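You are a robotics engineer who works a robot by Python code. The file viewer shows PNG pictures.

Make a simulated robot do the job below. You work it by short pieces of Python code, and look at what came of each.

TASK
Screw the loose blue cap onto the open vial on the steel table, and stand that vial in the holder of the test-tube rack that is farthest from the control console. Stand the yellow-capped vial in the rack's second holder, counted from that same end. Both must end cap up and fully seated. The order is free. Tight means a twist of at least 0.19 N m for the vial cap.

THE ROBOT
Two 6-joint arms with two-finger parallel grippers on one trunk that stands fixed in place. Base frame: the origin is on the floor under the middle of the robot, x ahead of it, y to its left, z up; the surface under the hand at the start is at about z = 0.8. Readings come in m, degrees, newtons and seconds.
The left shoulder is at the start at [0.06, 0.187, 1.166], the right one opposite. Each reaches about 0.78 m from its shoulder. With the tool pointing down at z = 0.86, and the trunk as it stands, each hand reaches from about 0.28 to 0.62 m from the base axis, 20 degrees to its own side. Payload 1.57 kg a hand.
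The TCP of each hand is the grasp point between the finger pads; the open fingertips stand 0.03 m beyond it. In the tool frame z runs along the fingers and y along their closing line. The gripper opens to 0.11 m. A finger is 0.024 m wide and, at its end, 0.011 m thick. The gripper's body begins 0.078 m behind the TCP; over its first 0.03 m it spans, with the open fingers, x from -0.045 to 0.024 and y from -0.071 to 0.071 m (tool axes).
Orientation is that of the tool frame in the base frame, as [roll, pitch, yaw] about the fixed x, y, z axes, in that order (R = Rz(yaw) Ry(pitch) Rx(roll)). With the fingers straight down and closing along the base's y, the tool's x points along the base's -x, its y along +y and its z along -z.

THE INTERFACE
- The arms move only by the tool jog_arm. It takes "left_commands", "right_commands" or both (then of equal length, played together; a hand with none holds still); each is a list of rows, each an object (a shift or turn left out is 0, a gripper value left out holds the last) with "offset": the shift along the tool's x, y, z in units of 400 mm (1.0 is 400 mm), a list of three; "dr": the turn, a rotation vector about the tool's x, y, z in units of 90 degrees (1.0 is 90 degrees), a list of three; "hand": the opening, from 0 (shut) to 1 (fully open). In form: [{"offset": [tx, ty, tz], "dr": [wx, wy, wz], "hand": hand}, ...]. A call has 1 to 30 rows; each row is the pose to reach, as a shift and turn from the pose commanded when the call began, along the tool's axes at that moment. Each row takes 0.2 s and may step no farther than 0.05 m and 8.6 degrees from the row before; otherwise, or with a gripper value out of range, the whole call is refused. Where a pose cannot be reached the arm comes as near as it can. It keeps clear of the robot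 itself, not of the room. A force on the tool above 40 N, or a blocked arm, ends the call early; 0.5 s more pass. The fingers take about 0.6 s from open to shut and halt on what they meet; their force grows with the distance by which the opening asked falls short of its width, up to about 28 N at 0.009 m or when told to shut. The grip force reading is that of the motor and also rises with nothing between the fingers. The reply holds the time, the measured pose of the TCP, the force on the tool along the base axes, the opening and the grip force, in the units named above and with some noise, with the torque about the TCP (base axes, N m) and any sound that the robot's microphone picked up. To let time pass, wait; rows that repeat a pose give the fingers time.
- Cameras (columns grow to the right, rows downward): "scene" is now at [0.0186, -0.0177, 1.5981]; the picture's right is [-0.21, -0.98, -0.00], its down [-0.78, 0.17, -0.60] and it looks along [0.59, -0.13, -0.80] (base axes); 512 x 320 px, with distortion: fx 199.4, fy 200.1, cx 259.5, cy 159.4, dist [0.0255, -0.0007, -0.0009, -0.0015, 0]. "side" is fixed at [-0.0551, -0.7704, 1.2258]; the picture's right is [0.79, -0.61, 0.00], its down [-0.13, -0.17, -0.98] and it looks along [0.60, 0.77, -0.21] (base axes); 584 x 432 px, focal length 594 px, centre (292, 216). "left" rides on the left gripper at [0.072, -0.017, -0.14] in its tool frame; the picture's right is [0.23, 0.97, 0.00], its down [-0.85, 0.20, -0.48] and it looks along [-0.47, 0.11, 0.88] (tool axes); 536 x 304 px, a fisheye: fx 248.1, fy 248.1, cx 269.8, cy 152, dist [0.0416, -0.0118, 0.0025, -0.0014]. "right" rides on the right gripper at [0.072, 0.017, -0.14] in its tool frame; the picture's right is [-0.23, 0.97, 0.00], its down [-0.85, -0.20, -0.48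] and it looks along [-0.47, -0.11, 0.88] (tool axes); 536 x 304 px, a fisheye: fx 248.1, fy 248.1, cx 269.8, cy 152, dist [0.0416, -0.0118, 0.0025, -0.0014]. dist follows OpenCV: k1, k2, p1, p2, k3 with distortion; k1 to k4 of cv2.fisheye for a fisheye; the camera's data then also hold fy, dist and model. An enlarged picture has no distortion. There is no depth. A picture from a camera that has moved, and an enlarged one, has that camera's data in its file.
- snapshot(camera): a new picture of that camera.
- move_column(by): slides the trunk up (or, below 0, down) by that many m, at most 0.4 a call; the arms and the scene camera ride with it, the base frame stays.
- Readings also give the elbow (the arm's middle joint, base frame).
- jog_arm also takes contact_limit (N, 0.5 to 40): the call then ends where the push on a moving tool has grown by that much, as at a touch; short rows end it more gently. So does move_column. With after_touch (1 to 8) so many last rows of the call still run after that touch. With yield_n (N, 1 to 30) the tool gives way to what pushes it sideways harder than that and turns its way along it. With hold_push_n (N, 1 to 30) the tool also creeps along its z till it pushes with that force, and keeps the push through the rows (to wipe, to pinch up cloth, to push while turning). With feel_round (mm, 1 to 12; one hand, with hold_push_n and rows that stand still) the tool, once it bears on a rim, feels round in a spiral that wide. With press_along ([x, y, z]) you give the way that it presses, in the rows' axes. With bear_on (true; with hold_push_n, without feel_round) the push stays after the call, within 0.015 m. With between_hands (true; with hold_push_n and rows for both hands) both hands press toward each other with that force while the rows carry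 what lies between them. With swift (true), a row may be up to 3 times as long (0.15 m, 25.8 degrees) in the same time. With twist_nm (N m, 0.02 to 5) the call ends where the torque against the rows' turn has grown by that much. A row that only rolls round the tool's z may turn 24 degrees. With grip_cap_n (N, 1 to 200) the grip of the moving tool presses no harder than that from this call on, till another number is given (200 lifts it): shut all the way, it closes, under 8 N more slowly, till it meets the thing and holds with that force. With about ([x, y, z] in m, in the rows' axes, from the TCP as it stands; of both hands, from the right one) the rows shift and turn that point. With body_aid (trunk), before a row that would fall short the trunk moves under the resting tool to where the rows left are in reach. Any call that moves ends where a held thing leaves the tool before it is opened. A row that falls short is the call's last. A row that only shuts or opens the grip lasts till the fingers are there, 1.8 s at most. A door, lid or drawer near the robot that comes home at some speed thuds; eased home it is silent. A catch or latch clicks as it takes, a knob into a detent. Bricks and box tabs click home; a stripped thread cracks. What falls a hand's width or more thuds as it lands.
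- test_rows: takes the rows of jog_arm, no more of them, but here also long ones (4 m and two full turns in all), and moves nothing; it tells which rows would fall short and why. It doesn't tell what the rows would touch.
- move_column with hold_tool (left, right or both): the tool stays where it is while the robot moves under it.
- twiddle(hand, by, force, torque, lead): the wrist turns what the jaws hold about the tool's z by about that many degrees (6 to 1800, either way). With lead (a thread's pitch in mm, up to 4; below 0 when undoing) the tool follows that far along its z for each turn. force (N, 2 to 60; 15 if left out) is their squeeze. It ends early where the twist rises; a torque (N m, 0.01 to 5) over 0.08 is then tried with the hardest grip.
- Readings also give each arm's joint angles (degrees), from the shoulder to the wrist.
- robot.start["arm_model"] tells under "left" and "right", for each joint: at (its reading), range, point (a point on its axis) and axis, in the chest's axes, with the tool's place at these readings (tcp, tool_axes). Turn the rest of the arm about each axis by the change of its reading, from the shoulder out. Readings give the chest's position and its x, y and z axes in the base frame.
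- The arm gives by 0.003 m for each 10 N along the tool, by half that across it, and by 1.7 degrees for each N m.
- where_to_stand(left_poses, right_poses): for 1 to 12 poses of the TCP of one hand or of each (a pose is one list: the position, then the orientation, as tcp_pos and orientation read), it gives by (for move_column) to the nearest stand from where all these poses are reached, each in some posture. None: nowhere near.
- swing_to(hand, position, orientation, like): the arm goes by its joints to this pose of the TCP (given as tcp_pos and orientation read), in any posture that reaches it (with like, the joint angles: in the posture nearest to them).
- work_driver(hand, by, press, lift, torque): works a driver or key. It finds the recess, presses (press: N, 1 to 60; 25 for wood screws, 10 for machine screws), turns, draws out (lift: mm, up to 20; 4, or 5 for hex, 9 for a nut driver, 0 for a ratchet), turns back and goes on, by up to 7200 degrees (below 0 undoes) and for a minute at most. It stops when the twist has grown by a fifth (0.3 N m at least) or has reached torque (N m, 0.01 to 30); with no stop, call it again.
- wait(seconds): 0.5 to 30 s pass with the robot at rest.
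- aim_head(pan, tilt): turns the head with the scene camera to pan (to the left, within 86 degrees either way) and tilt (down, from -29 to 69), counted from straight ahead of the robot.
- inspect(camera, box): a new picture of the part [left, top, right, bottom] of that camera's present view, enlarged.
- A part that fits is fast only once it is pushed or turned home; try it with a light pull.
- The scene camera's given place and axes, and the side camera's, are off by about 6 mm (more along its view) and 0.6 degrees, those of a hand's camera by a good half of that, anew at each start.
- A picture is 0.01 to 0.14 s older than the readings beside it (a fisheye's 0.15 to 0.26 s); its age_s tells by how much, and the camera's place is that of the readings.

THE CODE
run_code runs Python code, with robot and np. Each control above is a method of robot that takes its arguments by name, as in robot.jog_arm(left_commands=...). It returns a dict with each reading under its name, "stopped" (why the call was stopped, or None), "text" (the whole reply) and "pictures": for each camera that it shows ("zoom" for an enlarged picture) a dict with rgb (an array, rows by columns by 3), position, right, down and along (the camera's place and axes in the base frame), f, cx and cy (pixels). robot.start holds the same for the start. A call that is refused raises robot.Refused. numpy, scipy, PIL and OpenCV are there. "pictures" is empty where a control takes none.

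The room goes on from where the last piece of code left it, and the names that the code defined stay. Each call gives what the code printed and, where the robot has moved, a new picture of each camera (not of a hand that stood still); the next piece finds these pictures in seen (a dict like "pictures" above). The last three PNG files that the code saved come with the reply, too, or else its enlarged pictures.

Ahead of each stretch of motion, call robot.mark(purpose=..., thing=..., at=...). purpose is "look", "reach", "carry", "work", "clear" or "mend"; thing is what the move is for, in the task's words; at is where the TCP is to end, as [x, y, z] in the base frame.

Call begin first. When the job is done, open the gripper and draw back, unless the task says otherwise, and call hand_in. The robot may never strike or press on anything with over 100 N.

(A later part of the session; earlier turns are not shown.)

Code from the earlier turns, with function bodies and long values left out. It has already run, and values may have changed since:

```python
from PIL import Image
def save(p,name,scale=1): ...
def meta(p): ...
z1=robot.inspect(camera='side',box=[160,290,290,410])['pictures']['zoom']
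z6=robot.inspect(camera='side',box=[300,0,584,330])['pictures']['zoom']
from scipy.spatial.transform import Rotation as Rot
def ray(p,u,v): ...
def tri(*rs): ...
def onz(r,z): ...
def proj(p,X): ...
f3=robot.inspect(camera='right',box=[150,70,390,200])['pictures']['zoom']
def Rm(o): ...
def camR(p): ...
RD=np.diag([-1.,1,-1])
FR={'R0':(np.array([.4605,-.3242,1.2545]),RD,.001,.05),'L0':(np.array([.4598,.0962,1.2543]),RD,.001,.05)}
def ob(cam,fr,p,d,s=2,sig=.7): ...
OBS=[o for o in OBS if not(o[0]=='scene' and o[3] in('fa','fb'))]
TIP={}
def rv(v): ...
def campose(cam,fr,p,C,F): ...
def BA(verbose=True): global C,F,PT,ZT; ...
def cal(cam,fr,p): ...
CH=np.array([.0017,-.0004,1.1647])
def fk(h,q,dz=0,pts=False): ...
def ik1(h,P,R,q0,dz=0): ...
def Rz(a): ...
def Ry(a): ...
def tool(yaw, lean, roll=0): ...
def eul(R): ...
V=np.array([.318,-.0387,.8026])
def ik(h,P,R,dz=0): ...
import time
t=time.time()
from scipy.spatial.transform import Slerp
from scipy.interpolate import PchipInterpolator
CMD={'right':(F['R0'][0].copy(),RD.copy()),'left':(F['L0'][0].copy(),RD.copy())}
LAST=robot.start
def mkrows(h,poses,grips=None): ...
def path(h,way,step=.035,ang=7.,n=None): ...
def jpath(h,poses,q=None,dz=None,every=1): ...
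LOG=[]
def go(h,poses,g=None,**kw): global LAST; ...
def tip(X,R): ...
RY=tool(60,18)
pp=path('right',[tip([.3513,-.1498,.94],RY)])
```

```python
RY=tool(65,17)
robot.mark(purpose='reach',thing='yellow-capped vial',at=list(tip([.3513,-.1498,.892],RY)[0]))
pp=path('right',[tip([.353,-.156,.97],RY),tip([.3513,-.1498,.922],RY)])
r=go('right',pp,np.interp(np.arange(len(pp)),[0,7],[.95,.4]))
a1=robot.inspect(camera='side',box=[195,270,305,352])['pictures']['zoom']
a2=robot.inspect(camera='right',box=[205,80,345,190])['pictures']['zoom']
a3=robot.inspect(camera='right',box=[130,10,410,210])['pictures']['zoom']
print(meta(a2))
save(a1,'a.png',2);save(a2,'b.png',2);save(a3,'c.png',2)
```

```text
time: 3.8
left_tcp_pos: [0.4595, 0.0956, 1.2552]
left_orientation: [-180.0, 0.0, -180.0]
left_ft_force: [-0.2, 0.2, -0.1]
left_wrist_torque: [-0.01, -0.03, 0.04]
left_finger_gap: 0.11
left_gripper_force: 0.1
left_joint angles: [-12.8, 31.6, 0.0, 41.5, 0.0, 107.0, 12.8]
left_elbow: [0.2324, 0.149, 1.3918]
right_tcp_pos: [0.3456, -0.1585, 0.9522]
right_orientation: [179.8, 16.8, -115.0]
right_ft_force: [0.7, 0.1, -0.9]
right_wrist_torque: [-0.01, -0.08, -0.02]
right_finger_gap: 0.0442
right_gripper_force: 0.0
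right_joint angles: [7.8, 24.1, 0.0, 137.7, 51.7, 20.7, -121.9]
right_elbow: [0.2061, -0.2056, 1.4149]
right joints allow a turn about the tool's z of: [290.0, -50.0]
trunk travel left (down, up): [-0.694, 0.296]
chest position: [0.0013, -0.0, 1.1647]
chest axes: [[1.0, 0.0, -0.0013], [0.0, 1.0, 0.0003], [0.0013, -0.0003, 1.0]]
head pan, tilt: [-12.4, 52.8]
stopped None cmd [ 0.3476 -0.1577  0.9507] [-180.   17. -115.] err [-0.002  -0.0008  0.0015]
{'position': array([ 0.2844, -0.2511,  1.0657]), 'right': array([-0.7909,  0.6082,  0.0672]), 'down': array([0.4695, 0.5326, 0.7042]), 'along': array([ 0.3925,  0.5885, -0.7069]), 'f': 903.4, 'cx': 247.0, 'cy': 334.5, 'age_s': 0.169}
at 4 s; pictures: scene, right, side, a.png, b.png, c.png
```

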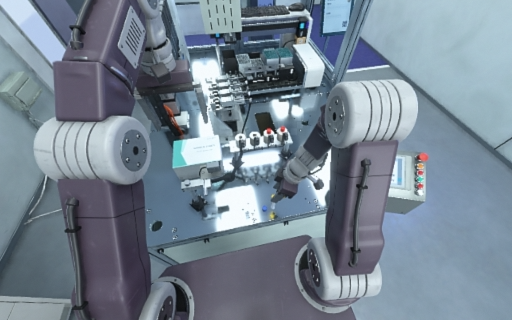

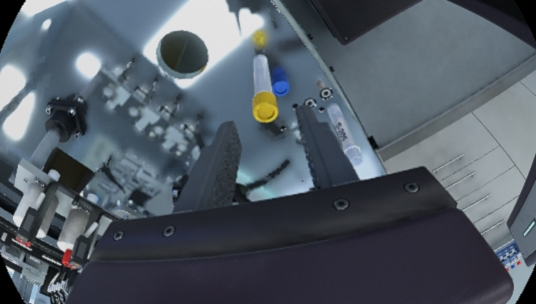

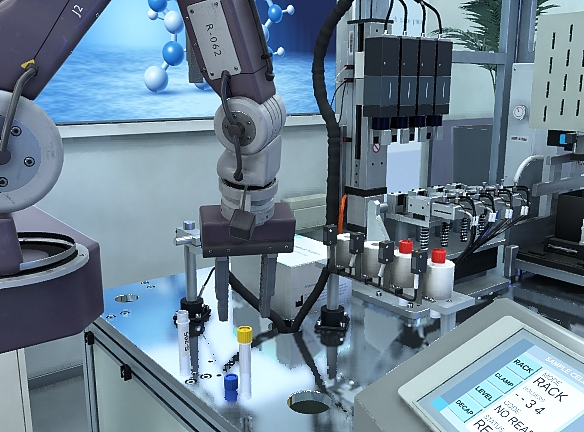

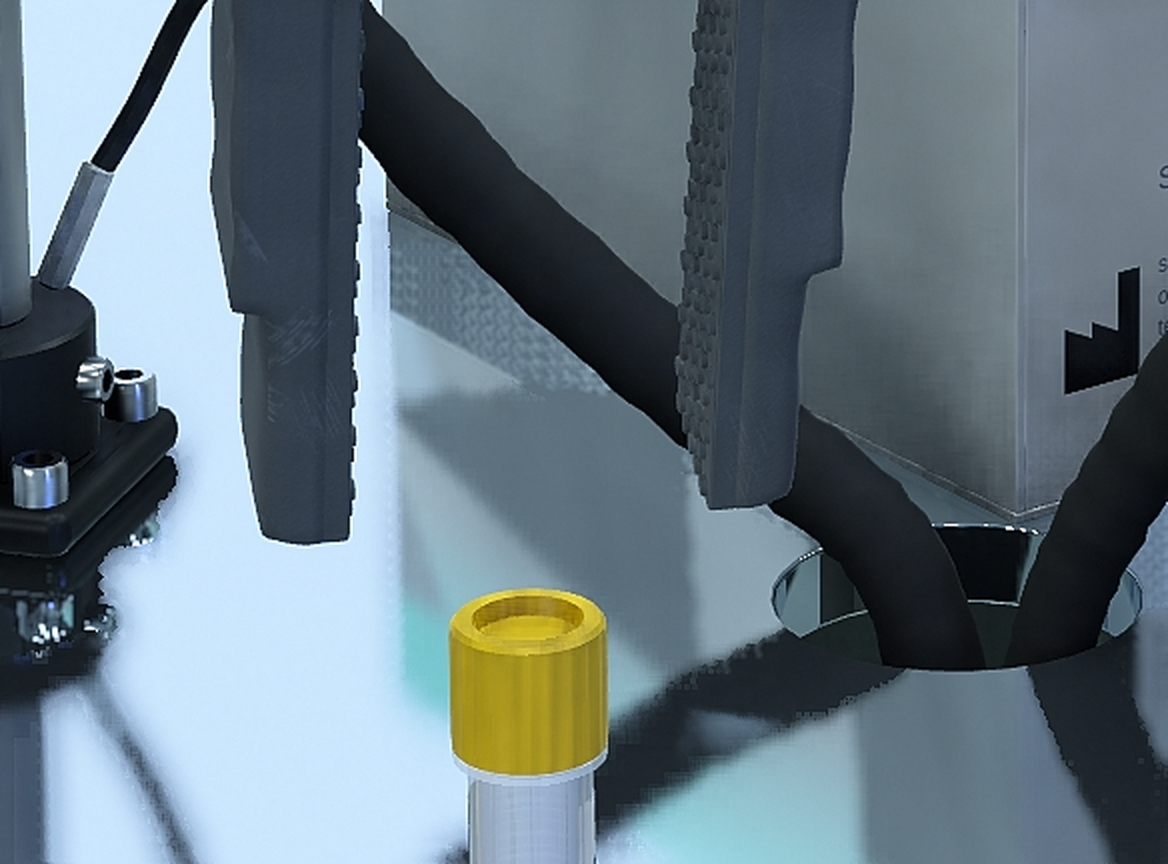

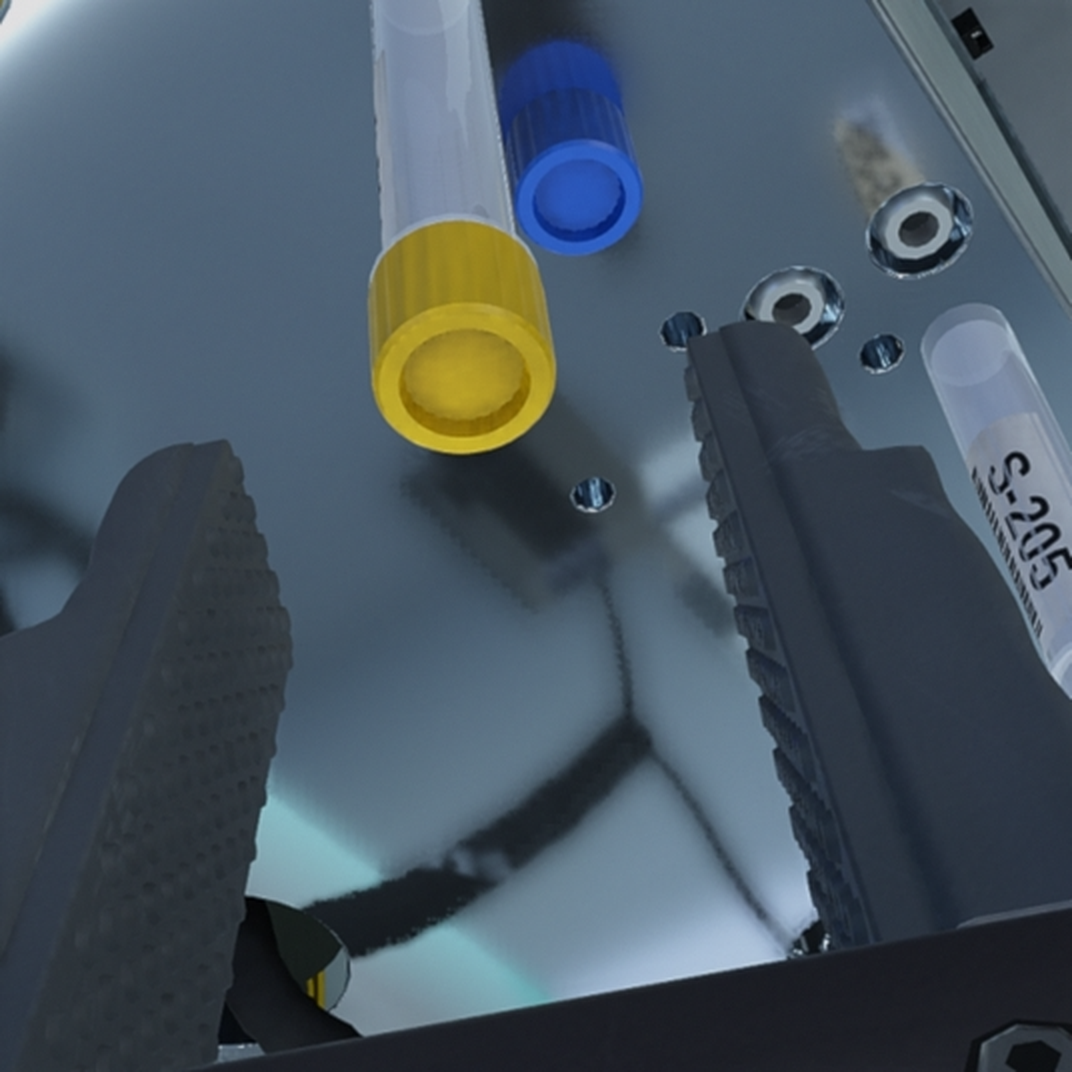

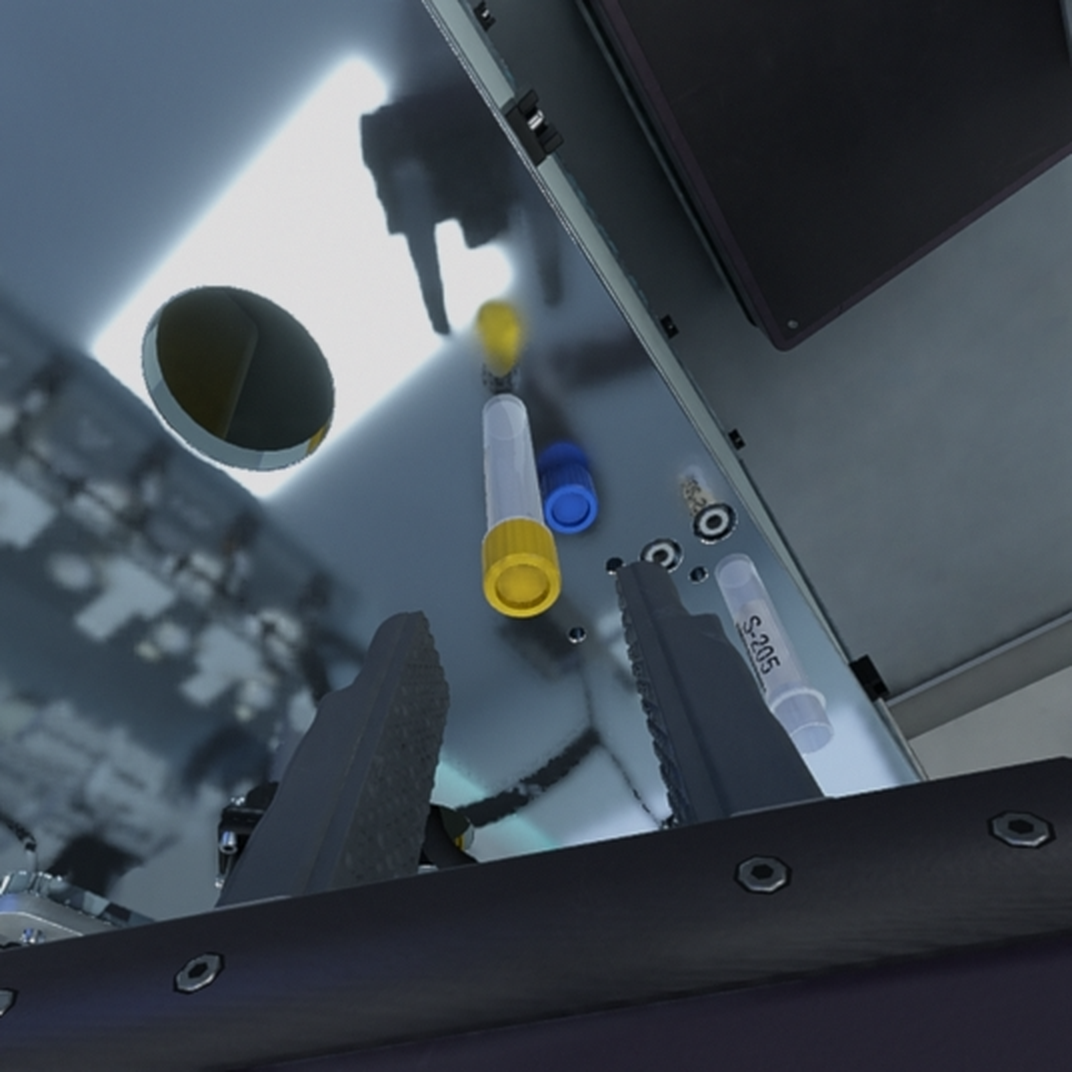

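```python
def addframe(fr,h,gap,st=.0008,sr=.2):
    FR[fr]=(CMD[h][0].copy(),CMD[h][1].copy(),st,sr);settips(fr,gap)
def settips(fr,gap):
    for sx in(1,-1):
        for sy in(1,-1): TIP[f'{fr}{"+" if sx>0 else "-"}{"+" if sy>0 else "-"}']=(fr,np.array([.0115*sx,(gap/2+.0006)*sy,.03]))
settips('R0',.11);settips('L0',.11)
addframe('R1','right',.0441)
ob('side',None,a1,{'R1++':(349,540),'R1+-':(709,509)},sig=1.2)
ob('side',None,a1,{'yt':(528,617)},sig=1)
ob('right','R1',a2,{'R1+-':(227,440),'R1--':(288,627),'R1++':(690,337)},sig=1.5)
ob('right','R1',a2,dict(yt=(464,384),bt=(579.5,200),s2=(919.5,230.5),hb=(592.5,495),hc=(683,331.5)))
ob('right','R1',a3,dict(big=(239,380.5),vt=(809,733)),sig=1)
BA()
print('cap dia',158/2/a1['f']*np.dot(PT['yt']-a1['position'],a1['along']),'tube',126/2/a1['f']*np.dot(PT['yt']-a1['position'],a1['along']))
from PIL import ImageDraw
def circ(X,r,R=np.eye(3)):
    t=np.linspace(0,2*np.pi,49);return np.array(X)+r*(np.outer(np.cos(t),R[:,0])+np.outer(np.sin(t),R[:,1]))
def overlay(p,curves,name,s=2):
    im=Image.fromarray(p['rgb']);im=im.resize((im.width*s,im.height*s),Image.LANCZOS);d=ImageDraw.Draw(im)
    for c in curves:
        for u,v in proj(p,c)*s: d.ellipse([u-1,v-1,u+.6,v+.6],fill=(255,0,0))
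    im.save(name)
overlay(cal('side',None,z1),[circ(PT['yt']-[0,0,h],r) for h,r in((0,.009),(.017,.01),(.101,.008))]+[circ(PT['vt']-[0,0,h],r) for h,r in((0,.008),(.014,.01),(.098,.008))]+[circ(PT['bt']-[0,0,.017],.01)],'a.png')
```

```text
table 0.8000642337070651 0.0009527846112948558 rms 0.619535903757333
scene [-0.0019 -0.0053  0.0053] [-0.1092  0.1848 -0.3515]
side [ 0.0032  0.0048 -0.0022] [-0.1604 -0.0603 -0.0973]
left [-0.0016  0.001  -0.0019] [-0.3196 -0.1941  0.0712]
right [-0.0009  0.0011  0.0052] [ 0.0791  0.6591 -0.159 ]
R0 [0.0006 0.0006 0.0002] [ 0.0133 -0.0021  0.0083]
L0 [-0.0001  0.     -0.0009] [ 0.002  -0.0092 -0.0196]
S0 [0. 0. 0.] [-0.  0.  0.]
R1 [-0.0006 -0.0003  0.0005] [-0.1339  0.0134 -0.043 ]
big [ 0.4135 -0.2126  0.8001] [0.0009 0.0008 0.001 ]
big2 [0.3766 0.3213 0.8002] [0.0013 0.0016 0.001 ]
bt [ 0.3512 -0.1132  0.8168] [0.0008 0.0008 0.001 ]
fa [ 0.7664 -0.5138  0.8   ] [0.0017 0.0016 0.001 ]
far [ 0.8159 -0.4639  0.8001] [0.0018 0.0015 0.001 ]
fb [ 0.7659 -0.4141  0.8001] [0.0016 0.0014 0.001 ]
h1 [ 0.6205 -0.0655  0.9688] [0.0012 0.001  0.0014]
h2 [ 0.6206 -0.1283  0.9693] [0.0011 0.001  0.0009]
ha [ 0.3693 -0.0244  0.8   ] [0.0009 0.0009 0.001 ]
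hb [ 0.3894 -0.0514  0.8   ] [0.0009 0.0009 0.001 ]
hc [ 0.3563 -0.0716  0.8001] [0.0008 0.0008 0.001 ]
o1 [ 0.5702 -0.0666  0.9952] [0.0009 0.001  0.0009]
o2 [ 0.57   -0.1296  0.9955] [0.0008 0.0007 0.0008]
o3 [ 0.5699 -0.1922  0.9952] [0.0008 0.0008 0.0008]
o4 [ 0.57   -0.2548  0.9952] [0.0008 0.0007 0.0008]
post [0.4344 0.1532 0.9812] [0.0009 0.0011 0.001 ]
r3 [ 0.62   -0.1907  0.9874] [0.0009 0.0008 0.0008]
r4 [ 0.6204 -0.253   0.9874] [0.0009 0.0008 0.0008]
s1 [ 0.3392 -0.0627  0.8   ] [0.0009 0.0008 0.001 ]
s2 [ 0.3143 -0.0626  0.8   ] [0.0008 0.0008 0.001 ]
s3 [0.3149 0.246  0.8   ] [0.0011 0.0014 0.001 ]
s4 [0.3431 0.2493 0.8001] [0.0011 0.0014 0.001 ]
s5 [0.4446 0.3549 0.8001] [0.0013 0.0017 0.001 ]
vt [ 0.3181 -0.0381  0.898 ] [0.0008 0.0009 0.0009]
yt [ 0.352  -0.1494  0.9016] [0.0007 0.0007 0.0008]
outl right R1 R1-- [1.5384 4.8315]
outl right R1 vt [-0.2101  2.5193]
cap dia 0.02002058504290622 tube 0.015965783008899895
at 4 s; pictures: a.png
```

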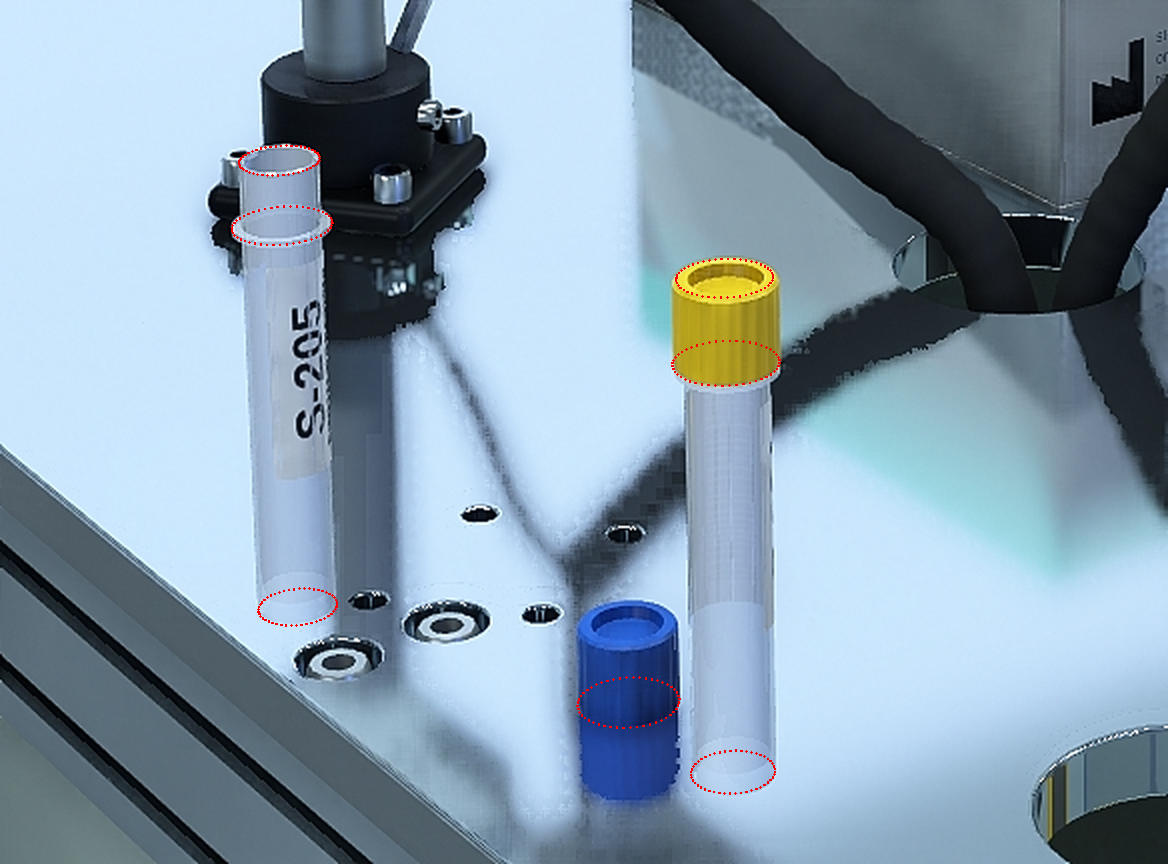

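```python
OBS=[o for o in OBS if o[3]!='R1--']
hd=np.array([np.cos(np.radians(65)),np.sin(np.radians(65)),0])
G=tip(np.array([.3526,-.1491,.8882])+.0015*hd,RY)
pp=path('right',[G],step=.015)
n=len(pp)
r=go('right',pp+[G]*3,list(np.linspace(.38,.25,n))+[.2,.08,.08])
a1=robot.inspect(camera='side',box=[185,305,305,405])['pictures']['zoom']
a2=robot.inspect(camera='right',box=[205,50,345,190])['pictures']['zoom']
save(a1,'a.png',2);save(a2,'b.png',2)
```

```text
time: 6.5
left_tcp_pos: [0.4594, 0.0956, 1.2552]
left_orientation: [-180.0, 0.0, -180.0]
left_ft_force: [0.8, -0.1, -0.1]
left_mean force: [0.18, -0.27, 0.04]
left_wrist_torque: [0.01, 0.04, -0.01]
left_finger_gap: 0.11
left_gripper_force: 0.1
left_joint angles: [-12.8, 31.5, 0.0, 41.5, 0.0, 107.0, 12.8]
left_elbow: [0.2319, 0.1485, 1.3945]
right_tcp_pos: [0.3487, -0.1568, 0.9155]
right_orientation: [179.9, 16.9, -115.0]
right_ft_force: [0.0, 0.1, 0.1]
right_mean force: [-0.28, -0.19, -0.14]
right_wrist_torque: [0.0, -0.03, 0.01]
right_finger_gap: 0.0192
right_gripper_force: 27.5
right_joint angles: [7.2, 31.8, 0.0, 137.2, 70.8, 17.1, -141.5]
right_elbow: [0.2365, -0.2085, 1.3904]
right joints allow a turn about the tool's z of: [310.0, -30.0]
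trunk travel left (down, up): [-0.694, 0.296]
chest position: [0.0013, -0.0, 1.1647]
chest axes: [[1.0, 0.0, -0.0013], [0.0, 1.0, 0.0003], [0.0013, -0.0003, 1.0]]
head pan, tilt: [-12.4, 52.8]
stopped None cmd [ 0.3495 -0.1557  0.9169] [-180.   17. -115.] err [-0.0008 -0.0011 -0.0014]
at 6 s; pictures: scene, right, side, a.png, b.png
```

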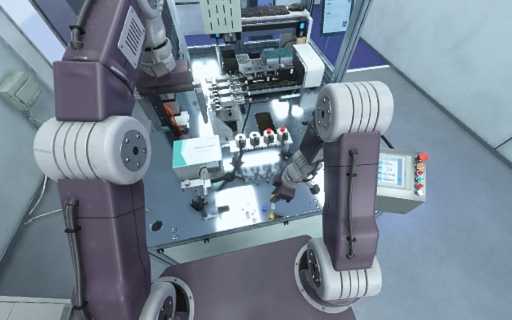

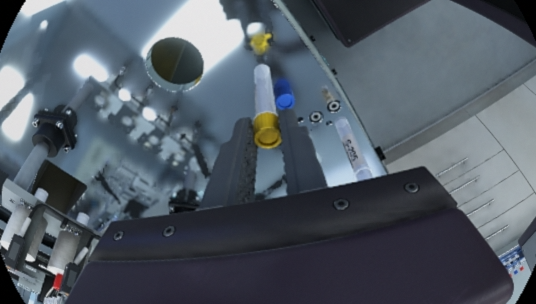

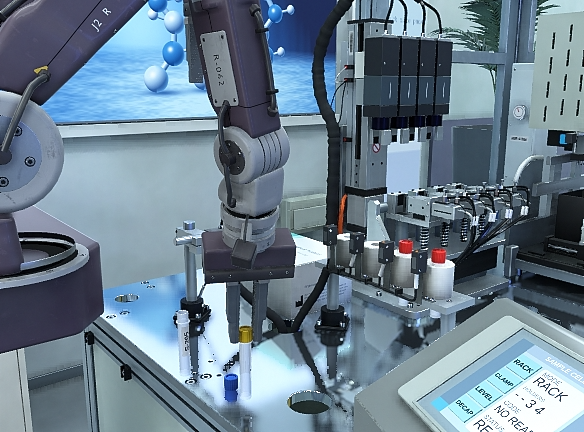

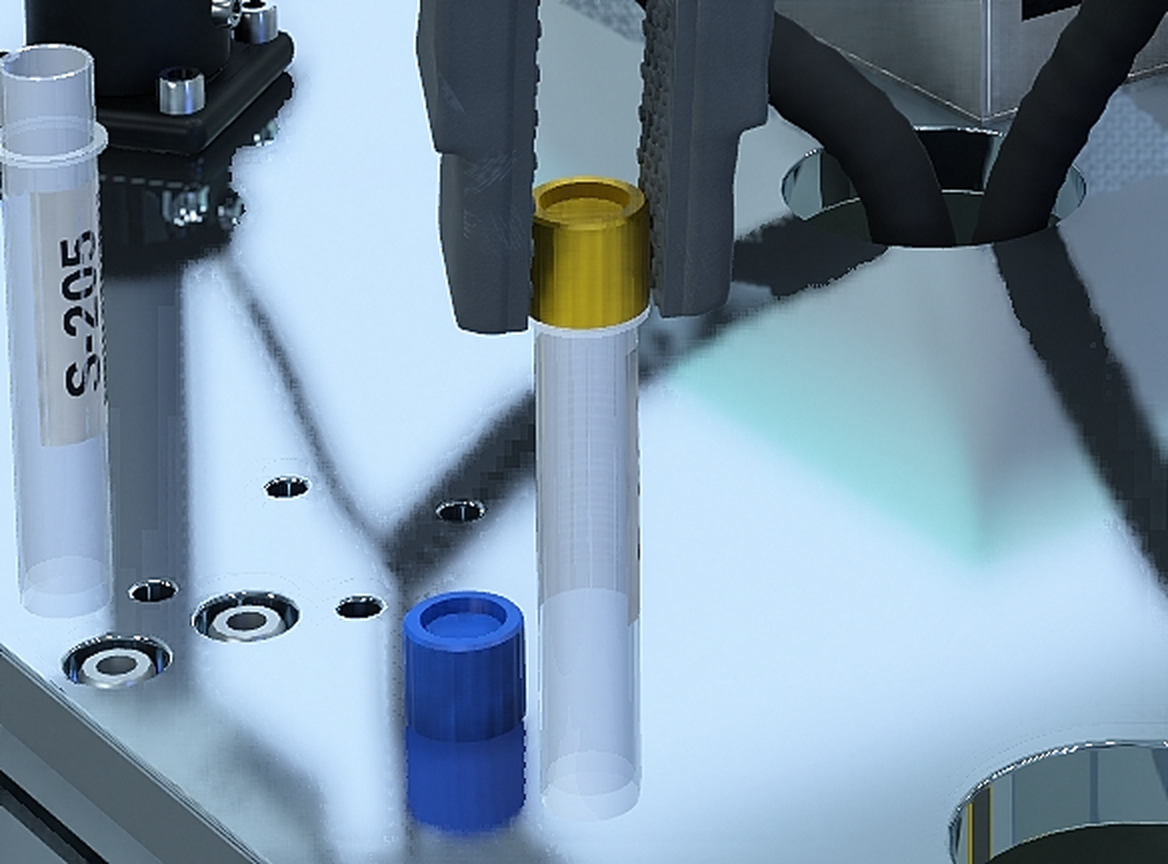

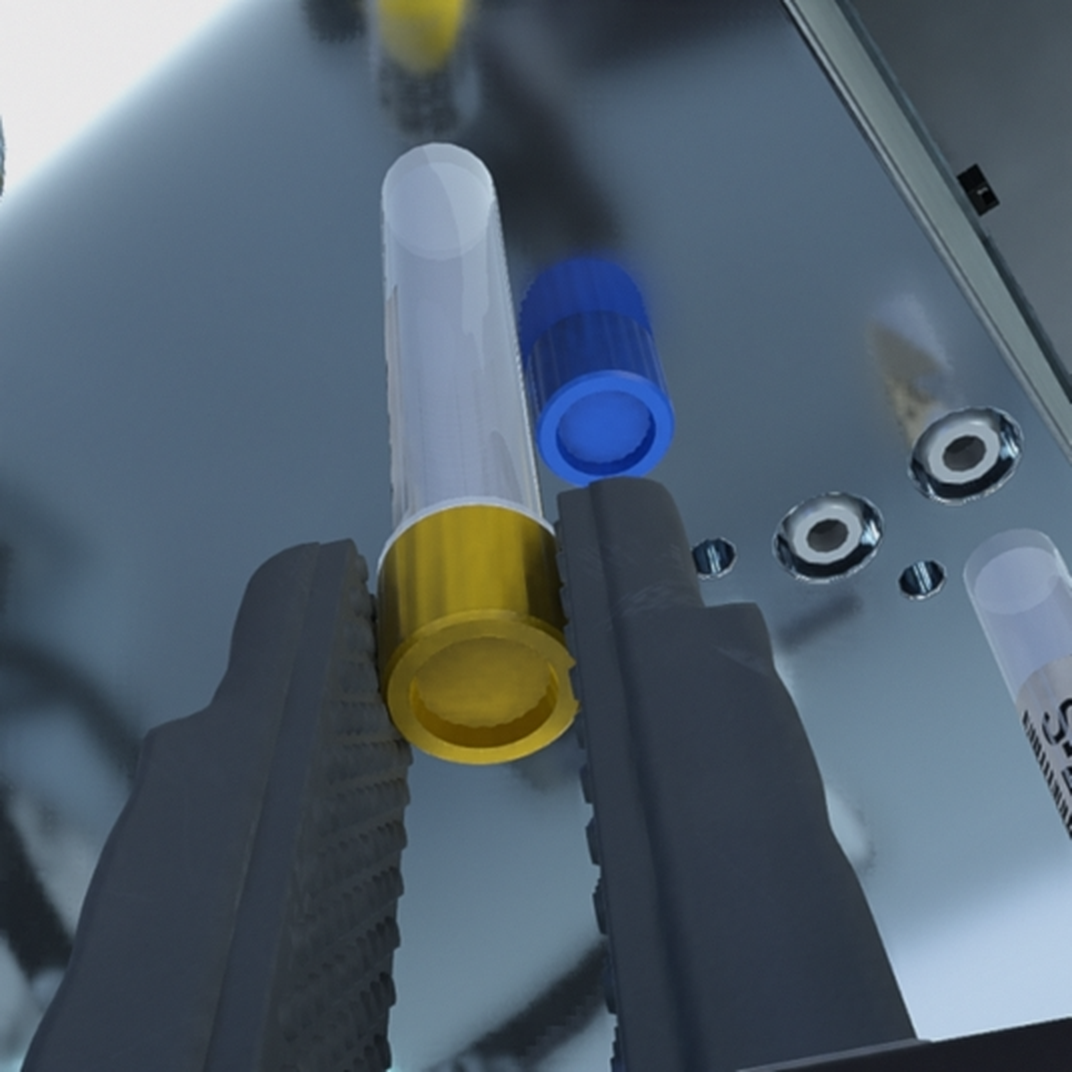

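```python
addframe('R2','right',.0192)
ob('right','R2',a2,dict(bt=(605.5,431),s2=(965,454.5),s1=(828.5,538),hc=(713,558)))
ob('right','R2',a2,{'R2+-':(352,540),'R2++':(558,492)},sig=1.5)
ob('side',None,a1,{'R2++':(526,330),'R2+-':(662,317)},sig=1.2)
yg_pic=a2
P,R=CMD['right'];ybot=R.T@(np.array([.352,-.1494,.8])-(P+[-.0006,-.0003,.0005]));ybot[1]=0;print(ybot)
RH=tool(6,17)
def atbot(X,R,b): return (np.array(X,float)-R@b,R)
H2=np.array([.6204,-.1282,.969]);H1=np.array([.6204,-.0657,.969])
way=[atbot([.353,-.149,.87],RY,ybot),atbot([.42,-.144,.99],tool(40,17),ybot),atbot([.53,-.135,1.022],tool(12,17),ybot),atbot([.612,-.1285,1.014],RH,ybot),atbot(H2+[0,0,.008],RH,ybot)]
pp=path('right',way,step=.03)
jpath('right',pp)
print([ (P+R@ybot).round(3).tolist() for P,R in pp[-8:]])
t=robot.test_rows(right_commands=mkrows('right',pp))['text'];print(t)
```

```text
[0.0274 0.     0.1144]
0 [ 0.35  -0.156  0.927] [   7.   30.    0.  137.   64.   18. -134.] 0.0
1 [ 0.35  -0.156  0.948] [   7.   25.    0.  137.   53.   20. -123.] 0.0
2 [ 0.35  -0.156  0.977] [   7.   19.    0.  136.   41.   25. -110.] 0.0
3 [ 0.352 -0.155  1.006] [  7.  14.   0. 135.  34.  29. -97.] 0.0
4 [ 0.362 -0.154  1.037] [  6.   9.   0. 131.  27.  34. -84.] 0.0
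5 [ 0.378 -0.153  1.067] [  4.   7.   0. 126.  22.  39. -71.] 0.0
6 [ 0.396 -0.151  1.091] [  3.   6.   0. 120.  18.  44. -60.] 0.0
7 [ 0.416 -0.149  1.108] [  1.   7.   0. 114.  15.  46. -50.] 0.0
8 [ 0.438 -0.146  1.12 ] [ -1.  10.   0. 108.  12.  48. -39.] 0.0
9 [ 0.465 -0.143  1.13 ] [ -2.  13.   0. 101.   9.  50. -28.] 0.0
10 [ 0.495 -0.139  1.137] [ -4.  18.   0.  92.   5.  53. -17.] 0.0
11 [ 0.524 -0.136  1.139] [-5. 24.  0. 83.  2. 56. -8.] 0.0
12 [ 0.558 -0.133  1.138] [-6. 31.  0. 71.  1. 61. -5.] 0.0
13 [ 0.591 -0.13   1.135] [-6. 40.  0. 56.  1. 67. -2.] 0.0
14 [ 0.607 -0.129  1.128] [-6. 45.  0. 48. -0. 70.  0.] 0.0
15 [ 0.612 -0.129  1.107] [-6. 47.  0. 50. -0. 66.  0.] 0.0
16 [ 0.613 -0.129  1.094] [-6. 47.  0. 52. -0. 64.  0.] 0.0
[[0.472, -0.14, 1.013], [0.502, -0.137, 1.02], [0.531, -0.135, 1.022], [0.565, -0.132, 1.021], [0.598, -0.129, 1.018], [0.615, -0.128, 1.01], [0.62, -0.128, 0.99], [0.62, -0.128, 0.977]]
every row is in reach
at 6 s; pictures: scene, side
```

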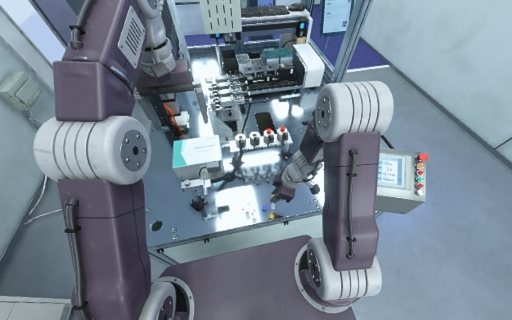

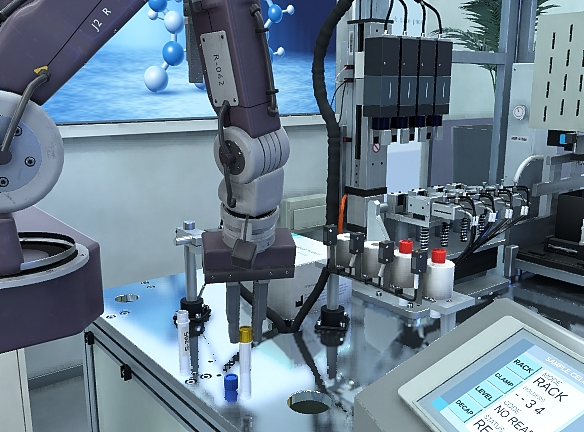

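```python
robot.mark(purpose='carry',thing='yellow-capped vial',at=list(atbot(H2-[0,0,.083],RH,ybot)[0]))
pp=path('right',way,step=.025)
r=go('right',pp)
a1=robot.inspect(camera='side',box=[320,170,440,270])['pictures']['zoom']
a2=robot.inspect(camera='right',box=[215,45,315,155])['pictures']['zoom']
a3=robot.inspect(camera='scene',box=[220,105,300,155])['pictures']['zoom']
save(a1,'a.png',2);save(a2,'b.png',2);save(a3,'c.png',2)
```

```text
time: 10.9
left_tcp_pos: [0.4596, 0.0972, 1.2532]
left_orientation: [-180.0, 0.0, -180.0]
left_ft_force: [-0.3, -0.2, 0.1]
left_wrist_torque: [0.01, -0.02, 0.01]
left_finger_gap: 0.11
left_gripper_force: 0.1
left_joint angles: [-12.8, 31.3, 0.0, 41.8, 0.0, 106.9, 12.8]
left_elbow: [0.2314, 0.149, 1.392]
right_tcp_pos: [0.6125, -0.128, 1.0952]
right_orientation: [-179.8, 17.0, -173.9]
right_ft_force: [0.1, 0.7, 0.8]
right_wrist_torque: [-0.03, 0.01, -0.04]
right_finger_gap: 0.0192
right_gripper_force: 27.8
right_joint angles: [-6.1, 46.0, 0.0, 54.0, -0.1, 62.9, 0.0]
right_elbow: [0.2866, -0.1628, 1.3406]
right joints allow a turn about the tool's z of: [170.0, -170.0]
trunk travel left (down, up): [-0.694, 0.296]
chest position: [0.0023, -0.0013, 1.1657]
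chest axes: [[1.0, 0.0, -0.0018], [0.0, 1.0, 0.0001], [0.0018, -0.0001, 1.0]]
head pan, tilt: [-12.4, 52.8]
stopped None cmd [ 0.6132 -0.129   1.0944] [-180.   17. -174.] err [-0.0007  0.001   0.0008]
at 11 s; pictures: scene, right, side, a.png, b.png, c.png
```

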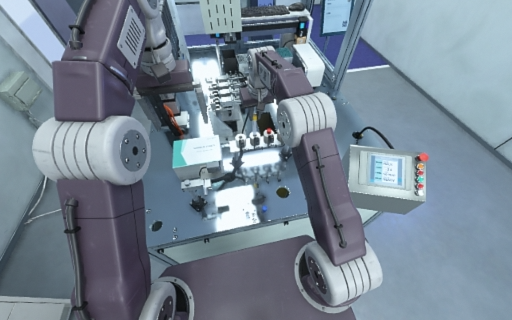

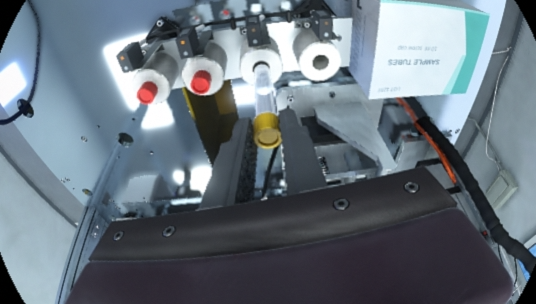

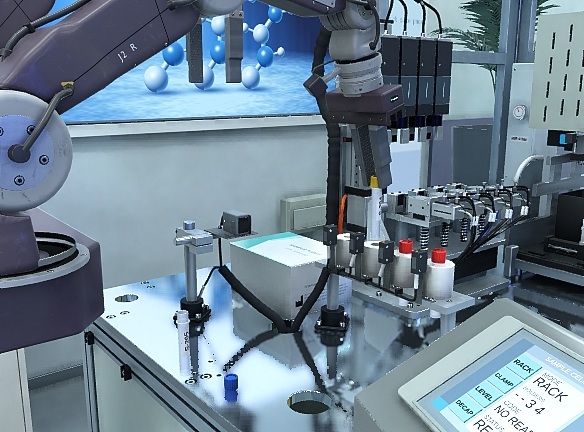

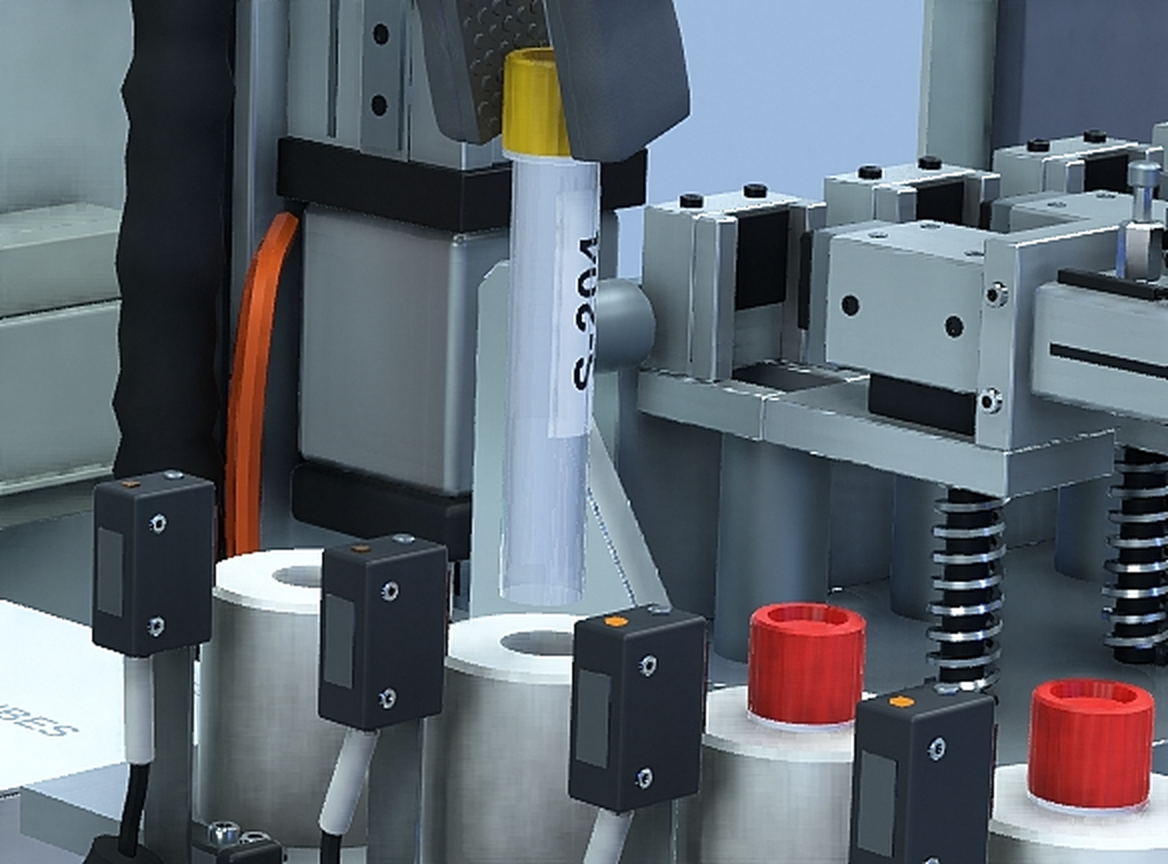

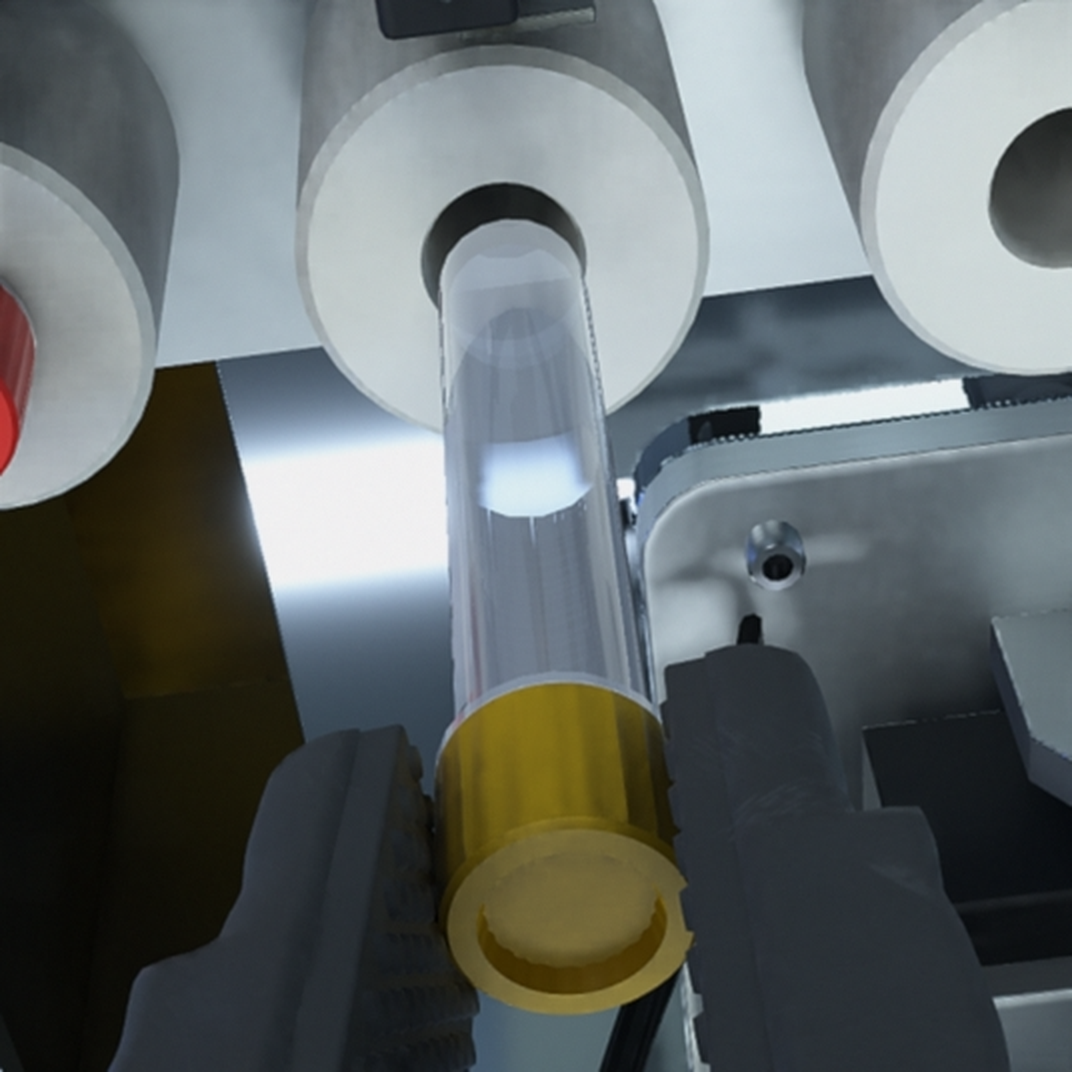

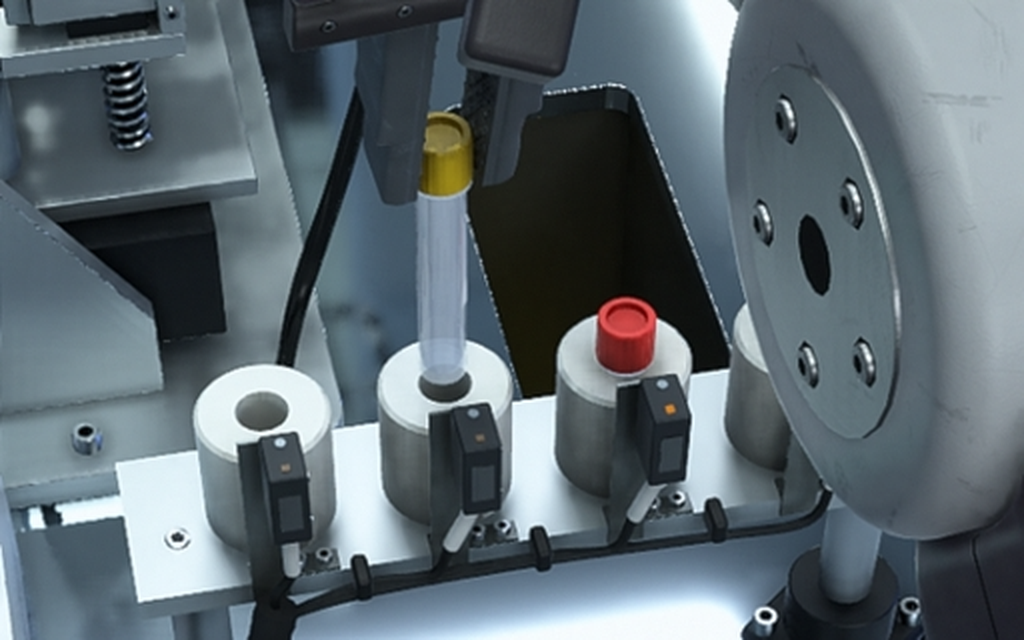

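```python
addframe('R3','right',.0192);F['R3']=FR['R3'][:2]
A1,A2,A3=cal('side',None,a1),cal('right','R3',a2),cal('scene','S0',a3)
def r2x(p,u,v): return ray(p,u/2,v/2)
hh=tri(r2x(A1,551,643),r2x(A2,504,262));bb=tri(r2x(A1,542,594),r2x(A2,511,286));tt=tri(r2x(A1,560,56),r2x(A2,570,920))
print(hh,bb,tt,bb[0]-hh[0],tt[0]-bb[0])
hh2=tri(r2x(A1,551,643),r2x(A3,445,384));bb2=tri(r2x(A1,542,594),r2x(A3,442.5,368));tt2=tri(r2x(A1,560,56),r2x(A3,441,133))
print(hh2,bb2[0]-hh2[0],tt2[0]-bb2[0])
cs=[circ(hh[0],.0092),circ(hh[0],.022),circ(bb[0],.0075),circ(tt[0],.009)]
overlay(A1,cs,'a.png');overlay(A2,cs,'b.png')
a4=robot.inspect(camera='right',box=[225,5,355,105])['pictures']['zoom'];save(a4,'c.png',2)
```

```text
(array([ 0.6211, -0.1283,  0.9691]), [0.0002, 0.0002]) (array([ 0.619 , -0.1277,  0.9788]), [0.0003, 0.0003]) (array([ 0.6183, -0.1283,  1.0801]), [0.0002, 0.0002]) [-0.0021  0.0006  0.0097] [-0.0007 -0.0006  0.1013]
(array([ 0.6205, -0.1285,  0.9691]), [0.0001, 0.0001]) [-0.0017  0.0011  0.0095] [-0.0005 -0.0007  0.1014]
at 11 s; pictures: a.png, b.png, c.png
```

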